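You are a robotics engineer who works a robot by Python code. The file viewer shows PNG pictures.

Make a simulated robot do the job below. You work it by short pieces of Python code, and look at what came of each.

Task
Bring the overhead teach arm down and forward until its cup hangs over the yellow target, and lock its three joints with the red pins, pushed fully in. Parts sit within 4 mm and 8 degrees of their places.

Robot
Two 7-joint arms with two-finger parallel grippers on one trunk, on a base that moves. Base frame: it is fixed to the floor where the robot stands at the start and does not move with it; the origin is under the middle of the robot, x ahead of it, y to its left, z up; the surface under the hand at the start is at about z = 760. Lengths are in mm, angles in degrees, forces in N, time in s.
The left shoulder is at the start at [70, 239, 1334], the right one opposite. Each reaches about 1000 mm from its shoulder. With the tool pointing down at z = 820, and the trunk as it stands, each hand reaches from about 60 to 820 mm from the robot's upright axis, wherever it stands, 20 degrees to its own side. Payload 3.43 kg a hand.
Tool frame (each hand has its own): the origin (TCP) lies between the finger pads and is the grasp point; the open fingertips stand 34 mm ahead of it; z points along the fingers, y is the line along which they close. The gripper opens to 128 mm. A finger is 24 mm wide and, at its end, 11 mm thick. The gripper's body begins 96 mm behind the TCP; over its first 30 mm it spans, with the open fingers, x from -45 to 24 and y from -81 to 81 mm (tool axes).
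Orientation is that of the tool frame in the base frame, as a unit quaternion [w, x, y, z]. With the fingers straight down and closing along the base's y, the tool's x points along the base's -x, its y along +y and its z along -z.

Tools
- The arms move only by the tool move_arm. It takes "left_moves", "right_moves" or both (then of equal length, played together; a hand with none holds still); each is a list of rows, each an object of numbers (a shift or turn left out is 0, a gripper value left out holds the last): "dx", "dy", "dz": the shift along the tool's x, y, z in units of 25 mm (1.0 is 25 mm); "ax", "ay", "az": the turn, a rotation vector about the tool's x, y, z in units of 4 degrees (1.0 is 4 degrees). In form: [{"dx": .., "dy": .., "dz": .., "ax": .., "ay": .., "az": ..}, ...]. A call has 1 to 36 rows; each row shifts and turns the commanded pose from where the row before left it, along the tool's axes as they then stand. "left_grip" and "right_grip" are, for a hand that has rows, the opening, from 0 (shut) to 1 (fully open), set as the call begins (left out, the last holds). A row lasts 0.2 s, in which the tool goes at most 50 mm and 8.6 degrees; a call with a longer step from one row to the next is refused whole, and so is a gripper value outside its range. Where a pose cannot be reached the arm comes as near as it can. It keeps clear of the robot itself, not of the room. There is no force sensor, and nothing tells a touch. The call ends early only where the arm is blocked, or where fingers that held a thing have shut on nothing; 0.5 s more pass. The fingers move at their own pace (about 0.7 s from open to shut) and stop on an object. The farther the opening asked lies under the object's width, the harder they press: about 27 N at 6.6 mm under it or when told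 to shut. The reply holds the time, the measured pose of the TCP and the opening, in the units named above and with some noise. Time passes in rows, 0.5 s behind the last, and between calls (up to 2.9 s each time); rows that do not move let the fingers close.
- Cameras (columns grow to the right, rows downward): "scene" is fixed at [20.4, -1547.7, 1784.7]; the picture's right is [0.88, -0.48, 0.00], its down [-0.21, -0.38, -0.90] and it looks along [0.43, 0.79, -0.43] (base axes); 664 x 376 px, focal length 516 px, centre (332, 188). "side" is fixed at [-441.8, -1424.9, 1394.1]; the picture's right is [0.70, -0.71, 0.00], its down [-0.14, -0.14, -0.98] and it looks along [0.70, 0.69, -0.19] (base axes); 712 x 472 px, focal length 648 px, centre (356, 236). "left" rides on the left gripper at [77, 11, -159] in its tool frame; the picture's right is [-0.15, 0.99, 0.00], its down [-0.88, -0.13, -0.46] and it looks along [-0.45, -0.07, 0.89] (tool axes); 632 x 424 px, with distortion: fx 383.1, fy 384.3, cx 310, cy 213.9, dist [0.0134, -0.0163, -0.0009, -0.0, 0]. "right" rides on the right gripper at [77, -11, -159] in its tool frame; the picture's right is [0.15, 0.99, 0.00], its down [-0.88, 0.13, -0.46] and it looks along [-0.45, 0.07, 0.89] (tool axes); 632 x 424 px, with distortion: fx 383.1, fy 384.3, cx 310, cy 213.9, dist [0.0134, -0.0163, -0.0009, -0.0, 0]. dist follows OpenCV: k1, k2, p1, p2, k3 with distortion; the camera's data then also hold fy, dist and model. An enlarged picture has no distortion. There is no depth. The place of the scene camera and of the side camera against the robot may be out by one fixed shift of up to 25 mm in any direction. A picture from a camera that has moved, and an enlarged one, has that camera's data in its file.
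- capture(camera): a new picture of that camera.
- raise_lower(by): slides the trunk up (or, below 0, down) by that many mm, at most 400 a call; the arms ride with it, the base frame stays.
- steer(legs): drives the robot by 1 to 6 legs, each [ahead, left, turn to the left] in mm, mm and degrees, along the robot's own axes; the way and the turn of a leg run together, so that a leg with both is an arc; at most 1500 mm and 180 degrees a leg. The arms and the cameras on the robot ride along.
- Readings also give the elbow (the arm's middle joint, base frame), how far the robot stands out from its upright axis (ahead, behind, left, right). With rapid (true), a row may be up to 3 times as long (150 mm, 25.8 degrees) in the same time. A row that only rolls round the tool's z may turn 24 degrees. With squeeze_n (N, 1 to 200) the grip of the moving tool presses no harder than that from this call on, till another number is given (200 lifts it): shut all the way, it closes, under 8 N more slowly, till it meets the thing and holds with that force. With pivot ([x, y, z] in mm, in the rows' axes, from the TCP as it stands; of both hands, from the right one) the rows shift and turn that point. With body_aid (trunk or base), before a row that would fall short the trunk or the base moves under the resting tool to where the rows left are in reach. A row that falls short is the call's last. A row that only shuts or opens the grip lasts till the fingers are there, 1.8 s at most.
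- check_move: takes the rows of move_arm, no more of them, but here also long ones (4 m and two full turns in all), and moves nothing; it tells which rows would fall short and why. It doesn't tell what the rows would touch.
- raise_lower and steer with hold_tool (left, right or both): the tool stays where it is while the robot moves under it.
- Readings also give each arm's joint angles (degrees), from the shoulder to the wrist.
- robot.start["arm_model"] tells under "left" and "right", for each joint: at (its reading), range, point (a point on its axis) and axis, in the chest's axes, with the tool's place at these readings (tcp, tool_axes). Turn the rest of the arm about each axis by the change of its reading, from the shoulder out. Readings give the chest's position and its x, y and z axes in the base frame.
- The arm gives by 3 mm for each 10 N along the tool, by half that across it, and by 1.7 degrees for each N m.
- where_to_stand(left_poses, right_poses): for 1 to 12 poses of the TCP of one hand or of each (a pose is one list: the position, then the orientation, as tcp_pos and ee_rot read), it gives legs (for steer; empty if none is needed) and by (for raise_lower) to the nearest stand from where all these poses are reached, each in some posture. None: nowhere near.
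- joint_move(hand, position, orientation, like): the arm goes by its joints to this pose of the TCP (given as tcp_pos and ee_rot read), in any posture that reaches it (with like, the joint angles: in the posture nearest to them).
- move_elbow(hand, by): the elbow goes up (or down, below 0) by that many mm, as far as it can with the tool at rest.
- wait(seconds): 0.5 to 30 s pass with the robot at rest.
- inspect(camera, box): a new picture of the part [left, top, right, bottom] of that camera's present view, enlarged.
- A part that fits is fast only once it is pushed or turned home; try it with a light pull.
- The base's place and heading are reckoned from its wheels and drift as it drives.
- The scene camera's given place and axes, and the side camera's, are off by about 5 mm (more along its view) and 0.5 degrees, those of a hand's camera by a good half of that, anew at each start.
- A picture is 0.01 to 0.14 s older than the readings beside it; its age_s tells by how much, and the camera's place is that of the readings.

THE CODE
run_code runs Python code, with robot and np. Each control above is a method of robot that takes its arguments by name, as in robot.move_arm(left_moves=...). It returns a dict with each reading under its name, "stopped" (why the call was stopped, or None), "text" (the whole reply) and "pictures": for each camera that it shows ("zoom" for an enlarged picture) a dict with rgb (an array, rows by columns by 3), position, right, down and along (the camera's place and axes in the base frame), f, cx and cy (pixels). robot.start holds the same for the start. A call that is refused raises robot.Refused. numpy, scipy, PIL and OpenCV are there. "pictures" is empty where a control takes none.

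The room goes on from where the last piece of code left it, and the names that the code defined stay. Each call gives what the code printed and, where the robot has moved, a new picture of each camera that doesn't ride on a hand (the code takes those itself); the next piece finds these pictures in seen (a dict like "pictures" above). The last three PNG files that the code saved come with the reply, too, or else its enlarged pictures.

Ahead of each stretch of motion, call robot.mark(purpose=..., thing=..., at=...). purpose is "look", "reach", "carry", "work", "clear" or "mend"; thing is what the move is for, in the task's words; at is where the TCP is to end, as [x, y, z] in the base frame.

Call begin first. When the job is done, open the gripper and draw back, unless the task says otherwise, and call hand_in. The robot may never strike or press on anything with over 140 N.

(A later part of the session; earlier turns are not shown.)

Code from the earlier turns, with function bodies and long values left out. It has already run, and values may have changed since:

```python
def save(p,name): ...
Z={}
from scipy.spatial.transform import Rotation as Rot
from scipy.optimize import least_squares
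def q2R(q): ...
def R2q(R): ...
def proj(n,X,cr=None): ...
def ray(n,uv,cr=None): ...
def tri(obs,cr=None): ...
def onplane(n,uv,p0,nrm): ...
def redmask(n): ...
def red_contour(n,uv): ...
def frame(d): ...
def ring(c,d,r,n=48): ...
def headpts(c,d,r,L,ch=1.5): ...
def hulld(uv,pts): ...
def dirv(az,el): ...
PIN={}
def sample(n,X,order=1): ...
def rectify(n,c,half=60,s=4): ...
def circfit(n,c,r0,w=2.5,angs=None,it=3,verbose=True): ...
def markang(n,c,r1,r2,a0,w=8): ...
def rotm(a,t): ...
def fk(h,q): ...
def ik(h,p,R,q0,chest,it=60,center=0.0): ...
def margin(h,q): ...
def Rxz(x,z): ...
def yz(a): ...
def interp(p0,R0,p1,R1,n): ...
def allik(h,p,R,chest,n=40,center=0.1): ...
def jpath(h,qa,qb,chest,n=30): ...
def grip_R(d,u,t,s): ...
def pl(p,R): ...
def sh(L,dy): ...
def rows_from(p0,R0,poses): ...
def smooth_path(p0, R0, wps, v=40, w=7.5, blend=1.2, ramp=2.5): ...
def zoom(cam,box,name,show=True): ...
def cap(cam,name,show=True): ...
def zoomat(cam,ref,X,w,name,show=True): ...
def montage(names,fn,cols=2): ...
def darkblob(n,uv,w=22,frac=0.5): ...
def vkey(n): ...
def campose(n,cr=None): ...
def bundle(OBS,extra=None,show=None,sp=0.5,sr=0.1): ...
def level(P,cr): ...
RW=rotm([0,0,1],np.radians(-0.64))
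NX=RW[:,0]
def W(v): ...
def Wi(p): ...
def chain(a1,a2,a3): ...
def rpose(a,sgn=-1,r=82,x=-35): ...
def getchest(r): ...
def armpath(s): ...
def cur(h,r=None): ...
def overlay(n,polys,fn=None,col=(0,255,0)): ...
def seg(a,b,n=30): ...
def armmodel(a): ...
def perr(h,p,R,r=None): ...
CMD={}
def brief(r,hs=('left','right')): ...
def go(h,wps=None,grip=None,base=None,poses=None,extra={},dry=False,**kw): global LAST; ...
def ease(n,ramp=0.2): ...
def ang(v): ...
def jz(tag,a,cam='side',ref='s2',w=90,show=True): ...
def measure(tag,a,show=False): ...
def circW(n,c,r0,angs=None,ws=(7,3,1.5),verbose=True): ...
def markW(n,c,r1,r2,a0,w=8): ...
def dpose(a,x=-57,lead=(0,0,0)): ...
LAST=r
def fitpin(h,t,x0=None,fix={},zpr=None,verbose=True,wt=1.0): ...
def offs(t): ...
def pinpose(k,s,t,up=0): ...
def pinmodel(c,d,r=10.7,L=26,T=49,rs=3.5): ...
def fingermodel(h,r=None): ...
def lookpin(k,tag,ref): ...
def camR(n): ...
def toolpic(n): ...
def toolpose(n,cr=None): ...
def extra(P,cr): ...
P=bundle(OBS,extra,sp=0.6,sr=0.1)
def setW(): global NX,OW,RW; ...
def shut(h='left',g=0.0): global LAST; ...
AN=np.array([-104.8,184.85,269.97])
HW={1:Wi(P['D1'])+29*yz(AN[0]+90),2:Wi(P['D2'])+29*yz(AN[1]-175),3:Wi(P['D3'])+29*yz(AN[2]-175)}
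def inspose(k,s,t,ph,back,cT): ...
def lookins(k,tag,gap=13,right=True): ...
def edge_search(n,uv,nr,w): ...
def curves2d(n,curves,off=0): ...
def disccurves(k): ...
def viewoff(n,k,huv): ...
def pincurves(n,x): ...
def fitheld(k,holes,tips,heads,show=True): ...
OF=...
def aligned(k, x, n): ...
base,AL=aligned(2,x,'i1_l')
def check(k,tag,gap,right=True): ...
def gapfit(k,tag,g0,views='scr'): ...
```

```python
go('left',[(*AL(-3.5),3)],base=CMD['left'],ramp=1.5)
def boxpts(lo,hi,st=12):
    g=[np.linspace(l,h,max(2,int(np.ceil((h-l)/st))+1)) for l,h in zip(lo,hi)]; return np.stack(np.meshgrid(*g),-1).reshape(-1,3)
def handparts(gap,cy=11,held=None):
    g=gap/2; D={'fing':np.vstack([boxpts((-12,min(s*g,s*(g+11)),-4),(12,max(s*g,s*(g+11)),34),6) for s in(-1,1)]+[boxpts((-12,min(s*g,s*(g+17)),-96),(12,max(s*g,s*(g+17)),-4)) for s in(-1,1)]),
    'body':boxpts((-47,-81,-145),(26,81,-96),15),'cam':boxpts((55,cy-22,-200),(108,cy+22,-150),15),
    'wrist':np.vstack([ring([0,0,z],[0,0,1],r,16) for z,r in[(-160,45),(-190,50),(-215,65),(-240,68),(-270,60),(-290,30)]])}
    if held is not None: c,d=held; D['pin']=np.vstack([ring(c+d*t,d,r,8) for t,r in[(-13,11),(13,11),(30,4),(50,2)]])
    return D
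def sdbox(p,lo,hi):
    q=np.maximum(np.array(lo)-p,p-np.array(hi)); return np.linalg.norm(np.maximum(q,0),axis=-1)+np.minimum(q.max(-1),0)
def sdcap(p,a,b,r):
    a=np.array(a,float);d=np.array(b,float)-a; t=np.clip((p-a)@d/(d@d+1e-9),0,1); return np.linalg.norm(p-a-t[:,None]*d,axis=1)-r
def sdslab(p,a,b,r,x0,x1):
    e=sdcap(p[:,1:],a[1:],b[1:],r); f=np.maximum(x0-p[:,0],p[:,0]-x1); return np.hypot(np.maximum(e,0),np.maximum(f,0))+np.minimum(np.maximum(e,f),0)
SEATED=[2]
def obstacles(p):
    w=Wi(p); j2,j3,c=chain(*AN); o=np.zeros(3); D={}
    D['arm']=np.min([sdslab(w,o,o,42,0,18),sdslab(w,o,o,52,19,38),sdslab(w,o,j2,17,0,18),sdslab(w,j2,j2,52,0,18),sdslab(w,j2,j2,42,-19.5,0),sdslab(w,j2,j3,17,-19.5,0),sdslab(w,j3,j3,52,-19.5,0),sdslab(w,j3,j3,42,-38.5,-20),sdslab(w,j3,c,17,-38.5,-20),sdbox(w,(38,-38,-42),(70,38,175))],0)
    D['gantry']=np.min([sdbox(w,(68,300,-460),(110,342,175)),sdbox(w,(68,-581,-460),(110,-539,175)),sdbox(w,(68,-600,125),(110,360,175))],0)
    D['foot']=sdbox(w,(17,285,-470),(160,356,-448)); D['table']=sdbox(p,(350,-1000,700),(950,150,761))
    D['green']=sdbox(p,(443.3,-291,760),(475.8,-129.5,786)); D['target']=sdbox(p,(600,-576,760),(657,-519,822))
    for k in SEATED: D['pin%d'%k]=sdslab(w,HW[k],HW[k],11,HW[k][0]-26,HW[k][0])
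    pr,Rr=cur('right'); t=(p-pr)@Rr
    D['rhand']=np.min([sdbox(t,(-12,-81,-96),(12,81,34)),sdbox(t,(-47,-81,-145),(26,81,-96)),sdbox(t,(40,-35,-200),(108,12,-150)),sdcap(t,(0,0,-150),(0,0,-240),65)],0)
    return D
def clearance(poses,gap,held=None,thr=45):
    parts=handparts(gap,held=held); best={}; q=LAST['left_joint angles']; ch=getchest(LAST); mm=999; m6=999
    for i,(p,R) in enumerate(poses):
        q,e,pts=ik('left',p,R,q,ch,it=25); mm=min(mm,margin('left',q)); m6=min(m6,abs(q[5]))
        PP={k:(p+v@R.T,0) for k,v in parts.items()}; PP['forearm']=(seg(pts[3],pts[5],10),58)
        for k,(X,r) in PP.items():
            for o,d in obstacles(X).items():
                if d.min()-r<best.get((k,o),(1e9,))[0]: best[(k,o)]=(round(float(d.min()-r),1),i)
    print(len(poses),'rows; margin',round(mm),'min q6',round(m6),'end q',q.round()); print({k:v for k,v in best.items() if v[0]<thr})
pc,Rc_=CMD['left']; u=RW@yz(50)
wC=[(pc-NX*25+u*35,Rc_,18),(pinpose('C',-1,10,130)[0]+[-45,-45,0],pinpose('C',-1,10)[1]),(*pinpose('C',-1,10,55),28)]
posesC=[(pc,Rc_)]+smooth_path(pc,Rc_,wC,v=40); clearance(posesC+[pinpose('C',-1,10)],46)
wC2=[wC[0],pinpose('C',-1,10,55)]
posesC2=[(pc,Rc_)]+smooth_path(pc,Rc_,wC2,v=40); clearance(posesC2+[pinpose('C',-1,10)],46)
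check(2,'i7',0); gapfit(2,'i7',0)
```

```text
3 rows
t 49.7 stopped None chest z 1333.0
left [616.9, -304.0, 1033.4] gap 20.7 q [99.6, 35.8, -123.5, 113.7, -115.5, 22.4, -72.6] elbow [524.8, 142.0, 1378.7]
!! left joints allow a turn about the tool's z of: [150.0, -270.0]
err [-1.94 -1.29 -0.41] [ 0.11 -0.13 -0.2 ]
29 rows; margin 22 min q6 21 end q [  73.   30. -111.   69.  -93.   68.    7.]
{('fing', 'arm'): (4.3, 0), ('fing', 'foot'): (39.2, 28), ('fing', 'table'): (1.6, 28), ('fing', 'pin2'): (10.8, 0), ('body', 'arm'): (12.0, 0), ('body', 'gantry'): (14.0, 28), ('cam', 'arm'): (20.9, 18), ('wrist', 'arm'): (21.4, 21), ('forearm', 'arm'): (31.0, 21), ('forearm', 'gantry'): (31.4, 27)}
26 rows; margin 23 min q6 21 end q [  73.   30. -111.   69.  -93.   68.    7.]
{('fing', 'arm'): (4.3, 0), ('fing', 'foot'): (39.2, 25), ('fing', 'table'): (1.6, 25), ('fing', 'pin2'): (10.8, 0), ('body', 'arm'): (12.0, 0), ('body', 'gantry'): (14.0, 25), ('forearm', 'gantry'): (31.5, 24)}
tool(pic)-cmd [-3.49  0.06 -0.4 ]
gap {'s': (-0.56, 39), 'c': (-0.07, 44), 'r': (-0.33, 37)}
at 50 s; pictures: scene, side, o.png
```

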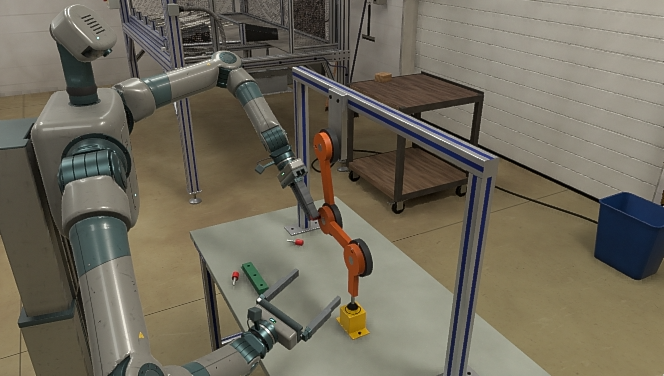

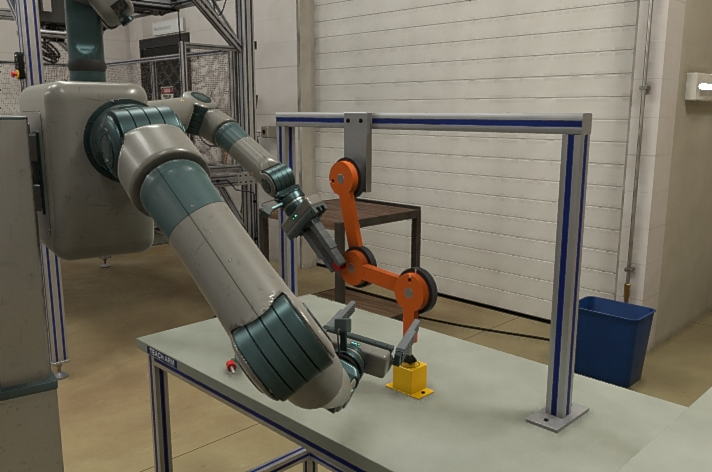

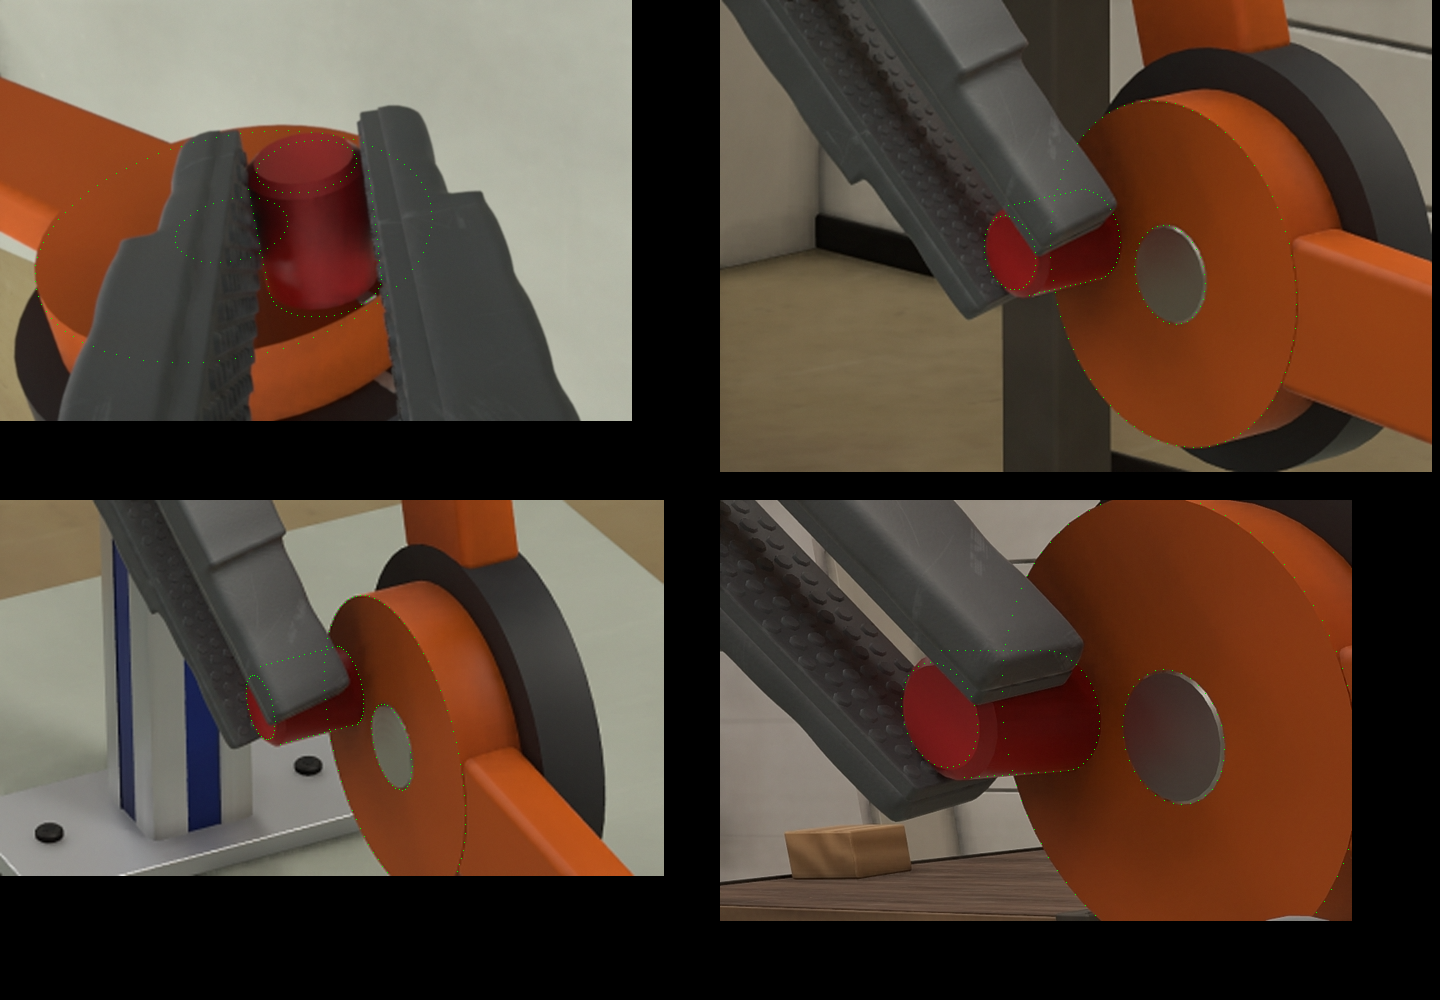

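```python
pc,Rc_=CMD['left']; Rc_=Rot.from_rotvec(np.radians([0.14,-0.38,0.03])).as_matrix()@Rc_; pc=pc+[0,-0.3,-0.2]
robot.mark(purpose='clear',thing='red pin',at=[float(v) for v in pc])
shut(g=46.0)
robot.mark(purpose='reach',thing='red pin',at=[float(v) for v in pinpose('C',-1,10)[0]])
ph,Rh=pinpose('C',-1,10,55)
go('left',[(pc-NX*25+u*35,Rc_,18),(ph+[-7,-7,0],Rh)],base=(pc,Rc_),v=40)
cap('left','l12'); lookpin('C','c12','l12'); print(toolpose('c12_l')[0]-CMD['left'][0])
```

```text
t 50.6 stopped None chest z 1333.0
left [618.8, -303.2, 1034.6] gap 45.4 q [100.0, 35.6, -123.9, 113.3, -114.7, 22.1, -73.2] elbow [526.7, 139.4, 1379.7]
!! left joints allow a turn about the tool's z of: [150.0, -270.0]
24 rows
t 55.7 stopped None chest z 1334.7
left [681.8, -89.2, 852.0] gap 45.4 q [77.6, 33.4, -109.0, 78.8, -93.7, 72.4, 12.1] elbow [525.3, 124.4, 1244.1]
!! left joints allow a turn about the tool's z of: [180.0, -160.0]
err [ 0.97  1.03 -1.17] [-0.18 -0.07 -0.08]
[-0.46  1.1  -0.46]
at 56 s; pictures: scene, side, l12.png, o.png
```

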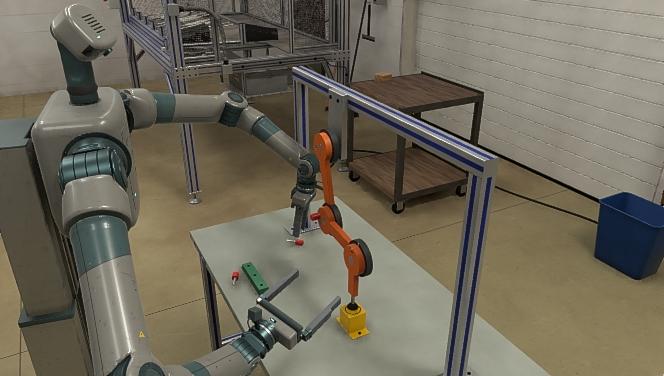

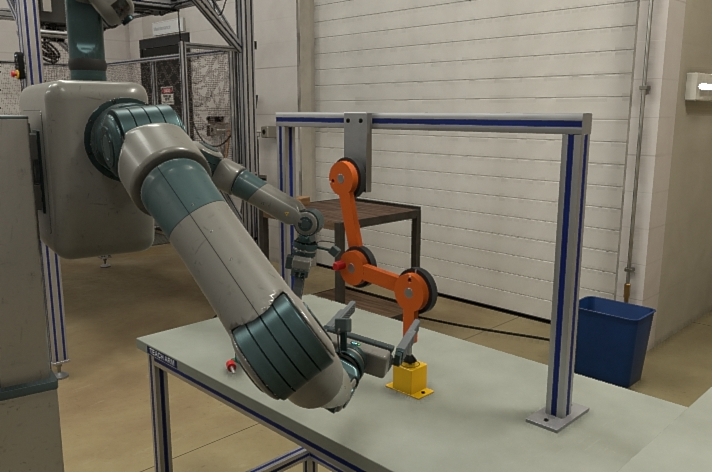

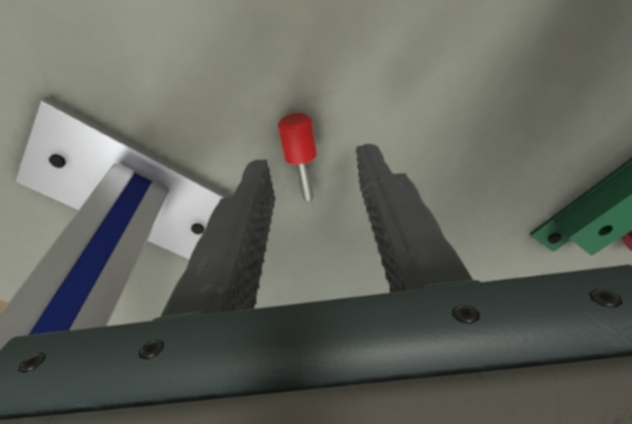

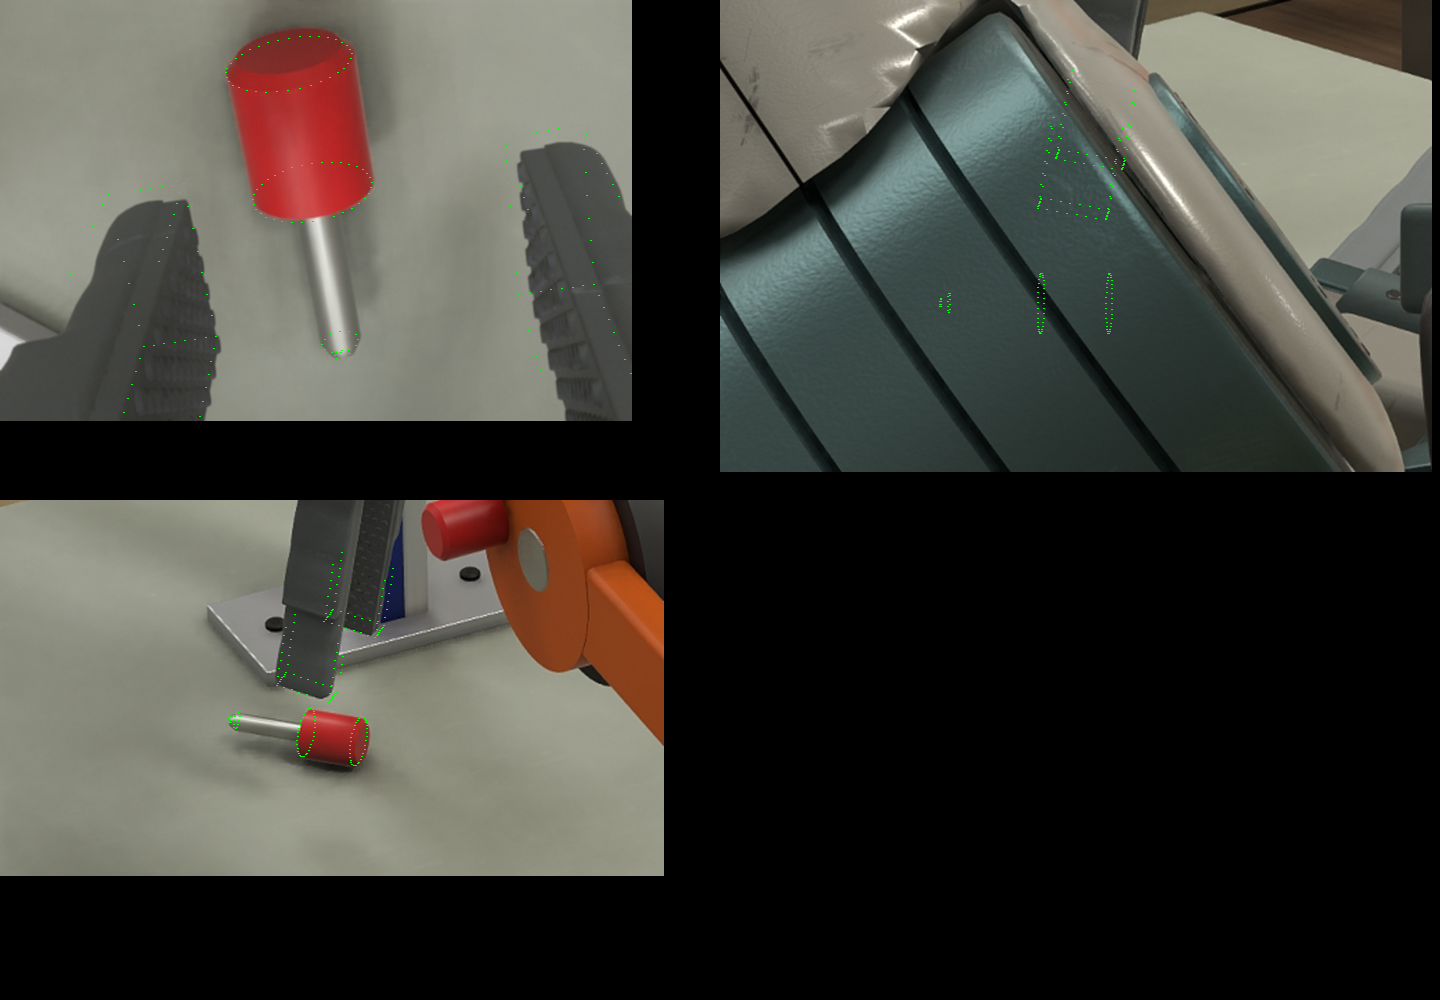

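```python
pp=[Wi(onplane('l12',uv,[0,0,767.5],[0,0,1])) for uv in [(121,163),(168,184),(197.5,228.5)]]; print(pp,Wi(P['fs']))
assert pp[0][1]>297 and pp[1][1]>297
PIN['C'][2]=771.6
pc,Rc_=CMD['left']; base=(pc+[0,0.7,-0.6],Rot.from_rotvec(np.radians([-0.1,-0.04,-0.04])).as_matrix()@Rc_)
go('left',[(*pinpose('C',-1,10,28),16),(*pinpose('C',-1,10),14)],base=base)
cap('left','l13',0); lookpin('C','c13','l13'); print(toolpose('c13_l')[0]-CMD['left'][0])
pT,RT=toolpose('c13_l'); cT=RT.T@(PIN['C'][:3]-pT); print('head in tool',cT); cT[1]=0
pc,Rc_=CMD['left']; dT=Rc_.T@dirv(PIN['C'][3],0)
for ph in (40,50):
    w1=[(pc+[-25,-12,45],Rc_,22),inspose(1,-1,10,ph,85,cT),(*inspose(1,-1,10,ph,50,cT),16)]
    clearance(smooth_path(pc,Rc_,w1,v=38)+[inspose(1,-1,10,ph,0,cT)],21,held=(cT,dT))
```

```text
[array([ 104.17,  299.46, -451.88]), array([  72.07,  297.2 , -451.88]), array([  37.77,  321.86, -451.88])] [  37.85  320.94 -449.53]
7 rows
t 57.4 stopped None chest z 1334.4
left [687.8, -85.1, 798.6] gap 45.4 q [73.3, 30.4, -110.6, 70.7, -93.6, 67.8, 8.1] elbow [525.0, 106.5, 1213.4]
!! left joints allow a turn about the tool's z of: [180.0, -160.0]
err [-0.03 -1.87 -0.07] [-0.18 -0.07 -0.08]
[-0.7  -0.9  -0.57]
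head in tool [-4.69 -1.22 27.72]
27 rows; margin 11 min q6 29 end q [ 109.   51. -109.  115.  -72.   31. -110.]
{('fing', 'arm'): (4.7, 26), ('fing', 'table'): (5.9, 0), ('body', 'gantry'): (15.8, 0), ('pin', 'arm'): (-1.0, 26), ('pin', 'table'): (3.9, 0), ('forearm', 'gantry'): (36.0, 0)}
27 rows; margin 13 min q6 44 end q [ 108.   48. -102.  113.  -78.   45. -103.]
{('fing', 'arm'): (4.7, 26), ('fing', 'table'): (5.8, 0), ('body', 'arm'): (32.7, 26), ('body', 'gantry'): (15.7, 0), ('pin', 'arm'): (-1.0, 26), ('pin', 'table'): (3.9, 0), ('forearm', 'gantry'): (36.0, 0)}
at 57 s; pictures: scene, side, o.png
```

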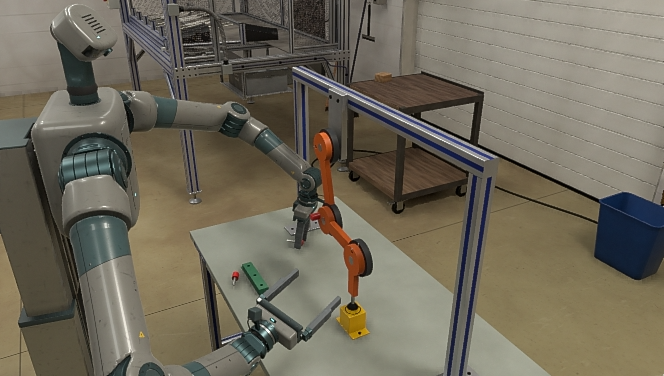

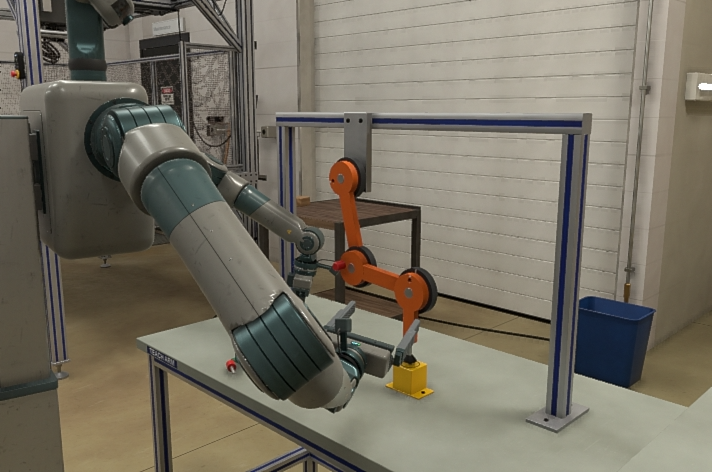

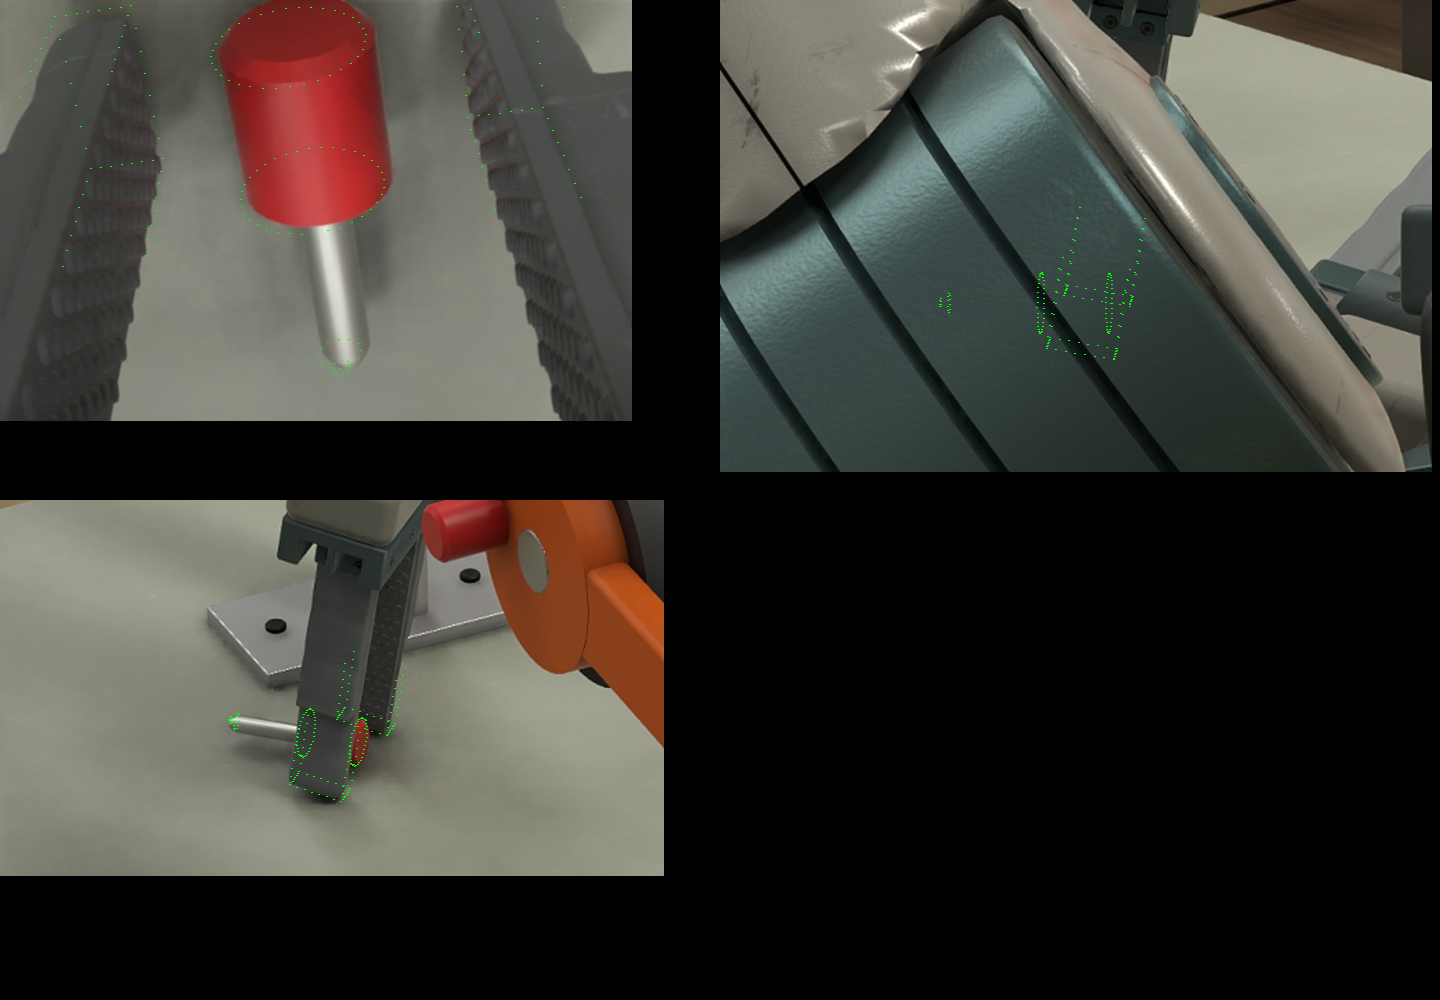

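```python
r=shut(); assert 18<r['left_finger_gap']<24
cT=np.array([-3.8,0,27.7]); pc,Rc_=CMD['left']; pc=pc+[-0.3,-1.3,-0.3]
w1=[(pc+[0,0,10],Rc_,18),(pc+[-25,-12,50],Rc_,25),inspose(1,-1,10,48,85,cT),(*inspose(1,-1,10,48,49,cT),16)]
robot.mark(purpose='carry',thing='red pin',at=[float(v) for v in inspose(1,-1,10,48,0,cT)[0]])
go('left',w1,base=(pc,Rc_),v=38)
lookins(1,'j1',right=False)
```

```text
t 57.9 stopped None chest z 1334.4
left [687.9, -85.4, 798.6] gap 20.5 q [73.3, 30.3, -110.6, 70.7, -93.6, 67.9, 8.1] elbow [523.1, 99.9, 1212.3]
!! left joints allow a turn about the tool's z of: [180.0, -160.0]
26 rows
t 63.5 stopped None chest z 1335.0
left [591.3, -246.2, 1230.8] gap 20.5 q [109.7, 50.9, -103.0, 122.7, -82.8, 42.7, -94.2] elbow [461.0, 240.5, 1427.4]
!! left joints allow a turn about the tool's z of: [70.0, -300.0]
err [ 0.72 -0.27 -0.95] [ 0.07  0.26 -0.26]
at 63 s; pictures: scene, side, o.png
```

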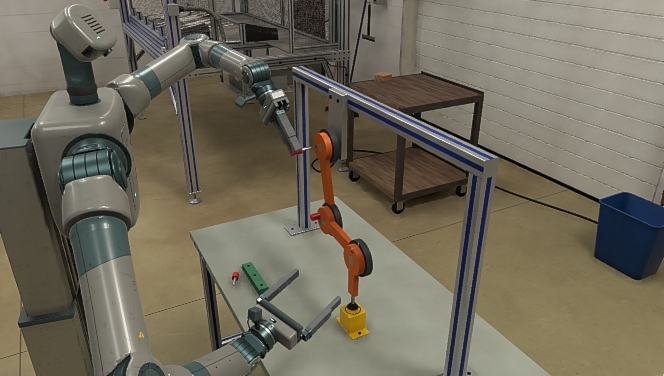

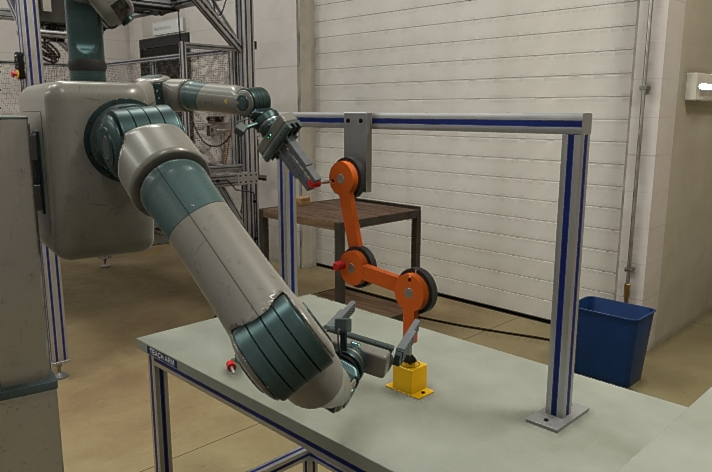

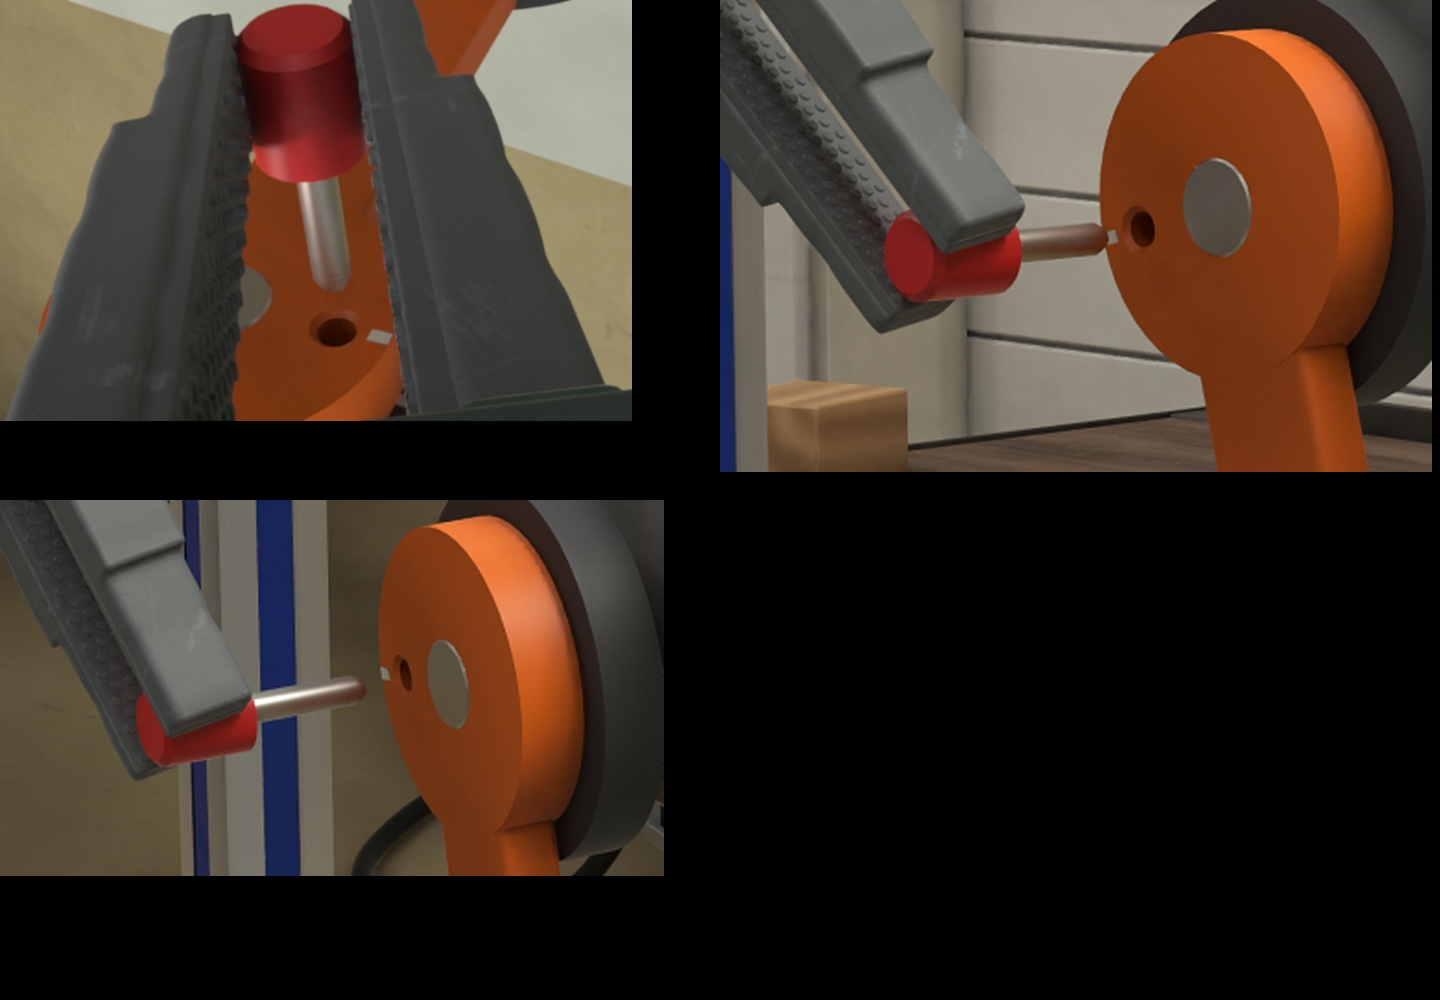

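```python
x,OF=fitheld(1,{'j1_l':(335,327),'j1_s':(418,229),'j1_c':(402,175)},{'j1_l':(333,287),'j1_s':(386,238),'j1_c':(364,189)},{'j1_l':(294,33),'j1_s':(190,261)})
print('J1 mark',markW('j1_s',circW('j1_s',[0,0,0],42)[0],38.5,41,-15,w=5))
```

```text
j1_l off [0.88 0.68] hole px [336.14 326.95]
j1_s off [-0.08 -0.04] hole px [418.17 229.49]
j1_c off [1.21 1.3 ] hole px [401.89 176.24]
tip-hole [-11.09  -0.15  -1.28] back-hole [-73.07   0.51  -1.62] len 61.985021862102506
fit [-60.99  28.46  -8.27  -0.07  -0.29   4.03  10.97] inl 289 328
head-hole [-60.99   0.42  -0.86] tip-hole [-10.99   0.36  -1.12]
j1_s circle [0.   0.11 0.03] 41.95 inl 96 / 120
J1 mark -15.005747632976696
at 63 s; pictures: o.png
```

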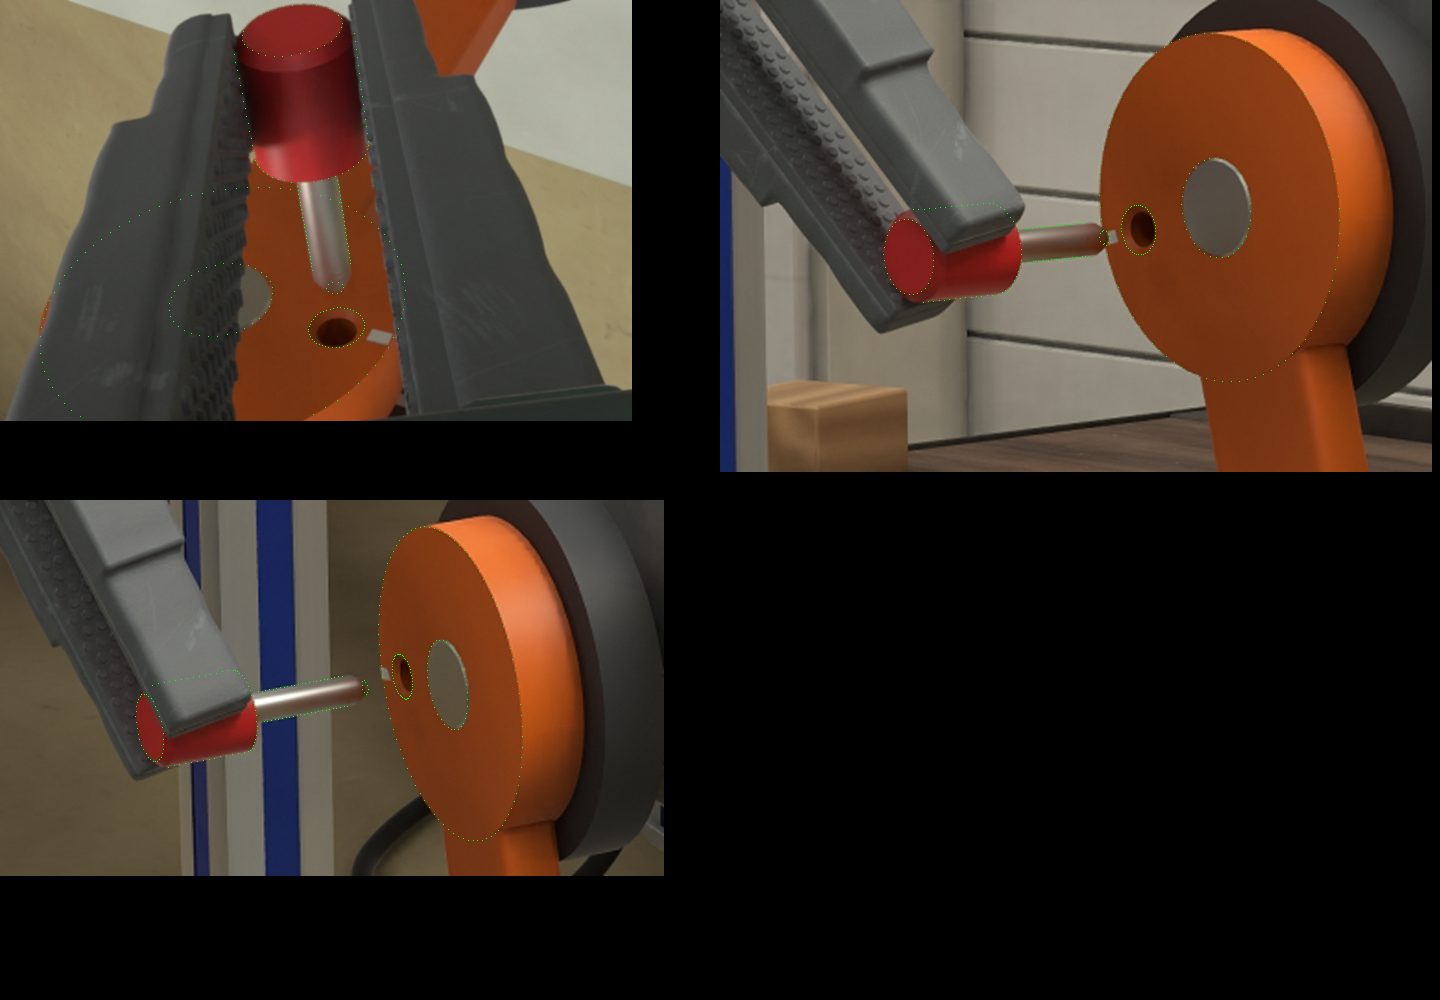

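```python
def aligned(k,x,n):
    pc,Rc_=CMD['left']; pm,Rm=cur('left'); pp,Rp=toolpose(n)
    pt=(pm+pp)/2; Rt=Rot.from_matrix([Rm,Rp,Rc_]).mean([1,1,0.6]).as_matrix()
    c=W(x[:3]); d=RW@dirv(x[3],x[4]); dR=Rot.from_rotvec(np.cross(d,NX)).as_matrix(); print('head in tool',Rt.T@(c-pt))
    return (pt,Rt),(lambda gap:(W(HW[k]-[13+gap,0,0])+dR@(pt-c),dR@Rt))
base,AL=aligned(1,x,'j1_l')
robot.mark(purpose='work',thing='red pin',at=[float(v) for v in AL(0)[0]])
go('left',[(*AL(40),5),(*AL(-3),6)],base=base,ramp=2)
check(1,'j2',0,right=False); gapfit(1,'j2',0.5)
```

```text
head in tool [-4.12  0.1  28.14]
11 rows
t 65.9 stopped None chest z 1332.7
left [640.0, -246.9, 1232.8] gap 20.5 q [106.7, 49.2, -100.8, 113.7, -77.3, 44.2, -103.9] elbow [473.6, 225.9, 1413.0]
!! left joints allow a turn about the tool's z of: [70.0, -320.0]
err [-2.17 -0.72  0.7 ] [-0.35  0.12 -0.12]
tool(pic)-cmd [-3.1   1.42  0.15]
gap {'s': (0.26, 30), 'c': (0.17, 32)}
at 66 s; pictures: scene, side, o.png
```

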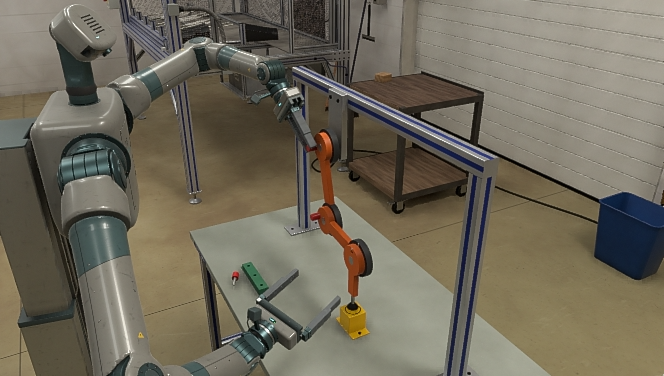

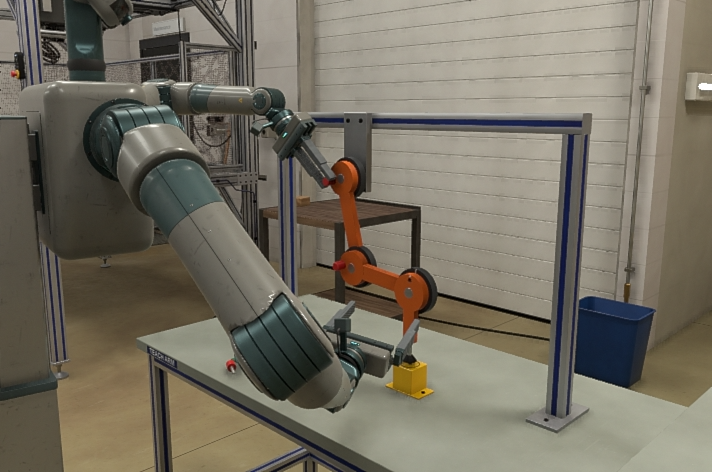

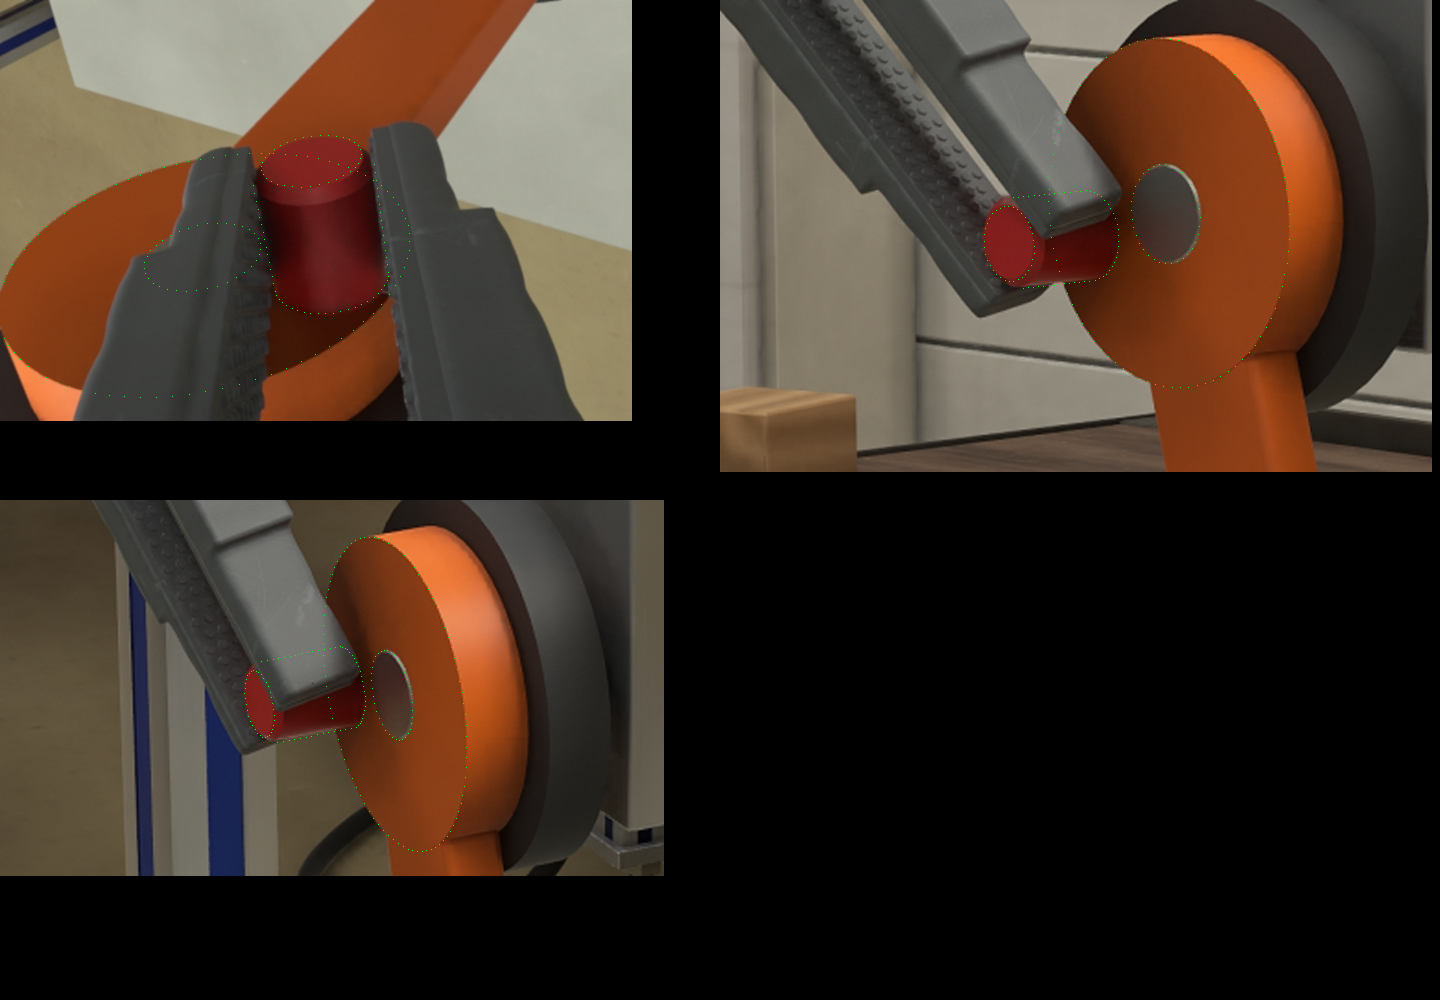

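```python
SEATED=[1,2]
pc,Rc_=CMD['left']; u=RW@yz(48)
for t in (0,8):
    pa,Ra=pinpose('A',1,t); cA=Ra.T@(PIN['A'][:3]-pa); dA=Ra.T@dirv(PIN['A'][3],0)
    print('== t',t,cA)
    way=smooth_path(pc,Rc_,[(pc-NX*35+u*30,Rc_,18),pinpose('A',1,t,55)],v=42)
    clearance(way+[pa_ for pa_ in interp(*pinpose('A',1,t,55),pa,Ra,5)],32)
    for ph in (45,60):
        w2=smooth_path(pa,Ra,[(pa+[0,0,55],Ra,25),inspose(3,1,t,ph,90,cA),(*inspose(3,1,t,ph,49,cA),16)],v=38)
        print('ph',ph); clearance(way+w2+[inspose(3,1,t,ph,g,cA) for g in(30,15,0)],21,held=(cA,dA))
        print(robot.check_move(left_moves=rows_from(pc,Rc_,[(pc-NX*35+u*30,Rc_),pinpose('A',1,t,55),(pa,Ra),pinpose('A',1,t,55),inspose(3,1,t,ph,90,cA),inspose(3,1,t,ph,-3,cA)]))['text'])
```

```text
== t 0 [ 3.5  0.  25.5]
21 rows; margin 7 min q6 45 end q [  70.   32. -123.  122. -130.   66.   -1.]
{('fing', 'arm'): (4.0, 0), ('fing', 'table'): (2.8, 20), ('fing', 'green'): (4.6, 20), ('fing', 'pin1'): (4.9, 0), ('body', 'arm'): (35.3, 0)}
ph 45
43 rows; margin 7 min q6 45 end q [  71.   12.  -82.   87. -102.   48.   81.]
{('fing', 'arm'): (4.0, 0), ('fing', 'table'): (7.8, 16), ('fing', 'green'): (9.6, 17), ('fing', 'pin1'): (-0.6, 0), ('fing', 'rhand'): (10.8, 33), ('body', 'arm'): (29.7, 42), ('wrist', 'arm'): (-0.5, 42), ('wrist', 'pin1'): (34.1, 42), ('pin', 'arm'): (-7.1, 40), ('pin', 'table'): (5.3, 16), ('pin', 'green'): (20.1, 16), ('pin', 'pin1'): (-9.0, 1), ('pin', 'rhand'): (18.3, 33), ('forearm', 'arm'): (4.9, 42), ('forearm', 'pin1'): (-9.6, 42)}
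every row is in reach
ph 60
42 rows; margin 7 min q6 45 end q [  76.    5.  -83.   81. -101.   64.   83.]
{('fing', 'arm'): (4.0, 0), ('fing', 'table'): (8.0, 16), ('fing', 'green'): (9.6, 17), ('fing', 'pin1'): (-0.6, 0), ('fing', 'rhand'): (10.2, 32), ('body', 'arm'): (35.3, 0), ('wrist', 'arm'): (40.8, 41), ('pin', 'arm'): (-7.1, 39), ('pin', 'table'): (5.5, 16), ('pin', 'green'): (20.1, 16), ('pin', 'pin1'): (-9.0, 1), ('pin', 'rhand'): (19.1, 32), ('forearm', 'arm'): (13.6, 41), ('forearm', 'pin1'): (3.1, 41)}
every row is in reach
== t 8 [ 4.3  -0.   27.71]
21 rows; margin 8 min q6 45 end q [  70.   38. -122.  122. -129.   57.   -7.]
{('fing', 'arm'): (4.0, 0), ('fing', 'table'): (2.8, 20), ('fing', 'green'): (3.4, 20), ('fing', 'pin1'): (4.9, 0), ('body', 'arm'): (35.3, 0)}
ph 45
43 rows; margin 8 min q6 45 end q [  67.   12.  -78.   94. -121.   53.   93.]
{('fing', 'arm'): (4.0, 0), ('fing', 'table'): (7.8, 16), ('fing', 'green'): (8.7, 16), ('fing', 'pin1'): (-0.6, 0), ('fing', 'rhand'): (11.4, 33), ('body', 'arm'): (35.3, 0), ('cam', 'arm'): (37.4, 42), ('wrist', 'arm'): (32.6, 42), ('wrist', 'pin1'): (44.9, 42), ('pin', 'arm'): (-7.1, 40), ('pin', 'table'): (5.3, 16), ('pin', 'green'): (20.1, 16), ('pin', 'pin1'): (-9.2, 1), ('pin', 'rhand'): (18.6, 33), ('forearm', 'arm'): (39.3, 42), ('forearm', 'pin1'): (21.0, 42)}
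every row is in reach
ph 60
42 rows; margin 8 min q6 45 end q [  73.    5.  -81.   88. -116.   67.   93.]
{('fing', 'arm'): (4.0, 0), ('fing', 'table'): (8.0, 16), ('fing', 'green'): (8.7, 16), ('fing', 'pin1'): (-0.6, 0), ('fing', 'rhand'): (10.7, 32), ('body', 'arm'): (35.3, 0), ('pin', 'arm'): (-7.1, 39), ('pin', 'table'): (5.5, 16), ('pin', 'green'): (20.1, 16), ('pin', 'pin1'): (-9.2, 1), ('pin', 'rhand'): (19.4, 32), ('forearm', 'arm'): (42.9, 41), ('forearm', 'pin1'): (23.7, 41)}
every row is in reach
at 66 s; pictures: scene, side
```

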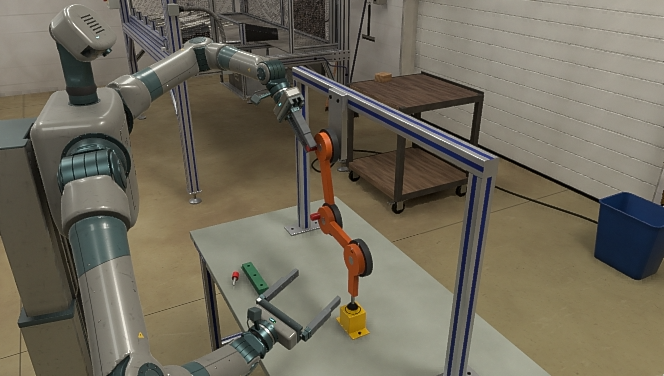

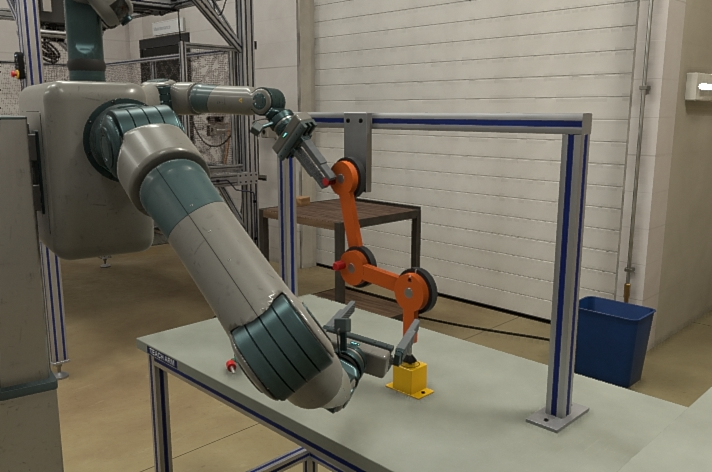

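```python
TA=12; PH3=65
pa,Ra=pinpose('A',1,TA); cA=Ra.T@(PIN['A'][:3]-pa); dA=Ra.T@dirv(PIN['A'][3],0)
def carryA(p,R,cA): return [(p+[0,0,45],R,20),(inspose(3,1,TA,PH3,72,cA)[0]+[0,40,25],inspose(3,1,TA,PH3,72,cA)[1]),(*inspose(3,1,TA,PH3,49,cA),20)]
wA=[(pc-NX*35+u*30,Rc_,18),pinpose('A',1,TA,45)]
way=smooth_path(pc,Rc_,wA,v=42)
clearance(way[3:]+smooth_path(pa,Ra,carryA(pa,Ra,cA),v=38)+[inspose(3,1,TA,PH3,g,cA) for g in(30,15,0)],21,held=(cA,dA),thr=60)
robot.mark(purpose='clear',thing='red pin',at=[float(v) for v in pc])
shut(g=34.0); print(perr('left',pc,Rc_))
robot.mark(purpose='reach',thing='red pin',at=[float(v) for v in pa])
go('left',wA,base=(pc,Rc_),v=42)
cap('left','l14'); lookpin('A','a14','l14'); print(toolpose('a14_l')[0]-CMD['left'][0])
```

```text
39 rows; margin 9 min q6 45 end q [  74.    3.  -82.   88. -120.   73.   97.]
{('fing', 'arm'): (4.4, 38), ('fing', 'table'): (7.0, 13), ('fing', 'green'): (8.3, 13), ('fing', 'pin1'): (13.9, 0), ('fing', 'rhand'): (45.8, 29), ('pin', 'arm'): (-7.1, 36), ('pin', 'table'): (4.5, 13), ('pin', 'green'): (20.1, 13), ('pin', 'pin1'): (16.3, 0), ('pin', 'rhand'): (54.5, 30), ('forearm', 'arm'): (58.1, 38), ('forearm', 'pin1'): (36.9, 38)}
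t 66.7 stopped None chest z 1334.5
left [642.1, -246.4, 1232.2] gap 34.6 q [106.8, 48.9, -100.9, 113.5, -77.5, 44.6, -104.0] elbow [471.9, 225.8, 1417.0]
!! left joints allow a turn about the tool's z of: [70.0, -320.0]
(array([-0.07, -0.22,  0.1 ]), array([ 0.28, -0.1 , -0.1 ]))
16 rows
t 70.5 stopped None chest z 1334.3
left [412.7, -155.7, 843.5] gap 34.6 q [73.3, 42.6, -119.2, 127.3, -124.9, 56.2, -10.6] elbow [489.5, 190.4, 1222.9]
!! left joints allow a turn about the tool's z of: [180.0, -200.0]
err [ 0.58  0.32 -1.07] [ 0.12 -0.26  0.03]
[ 0.19  0.94 -0.69]
at 70 s; pictures: scene, side, l14.png, o.png
```

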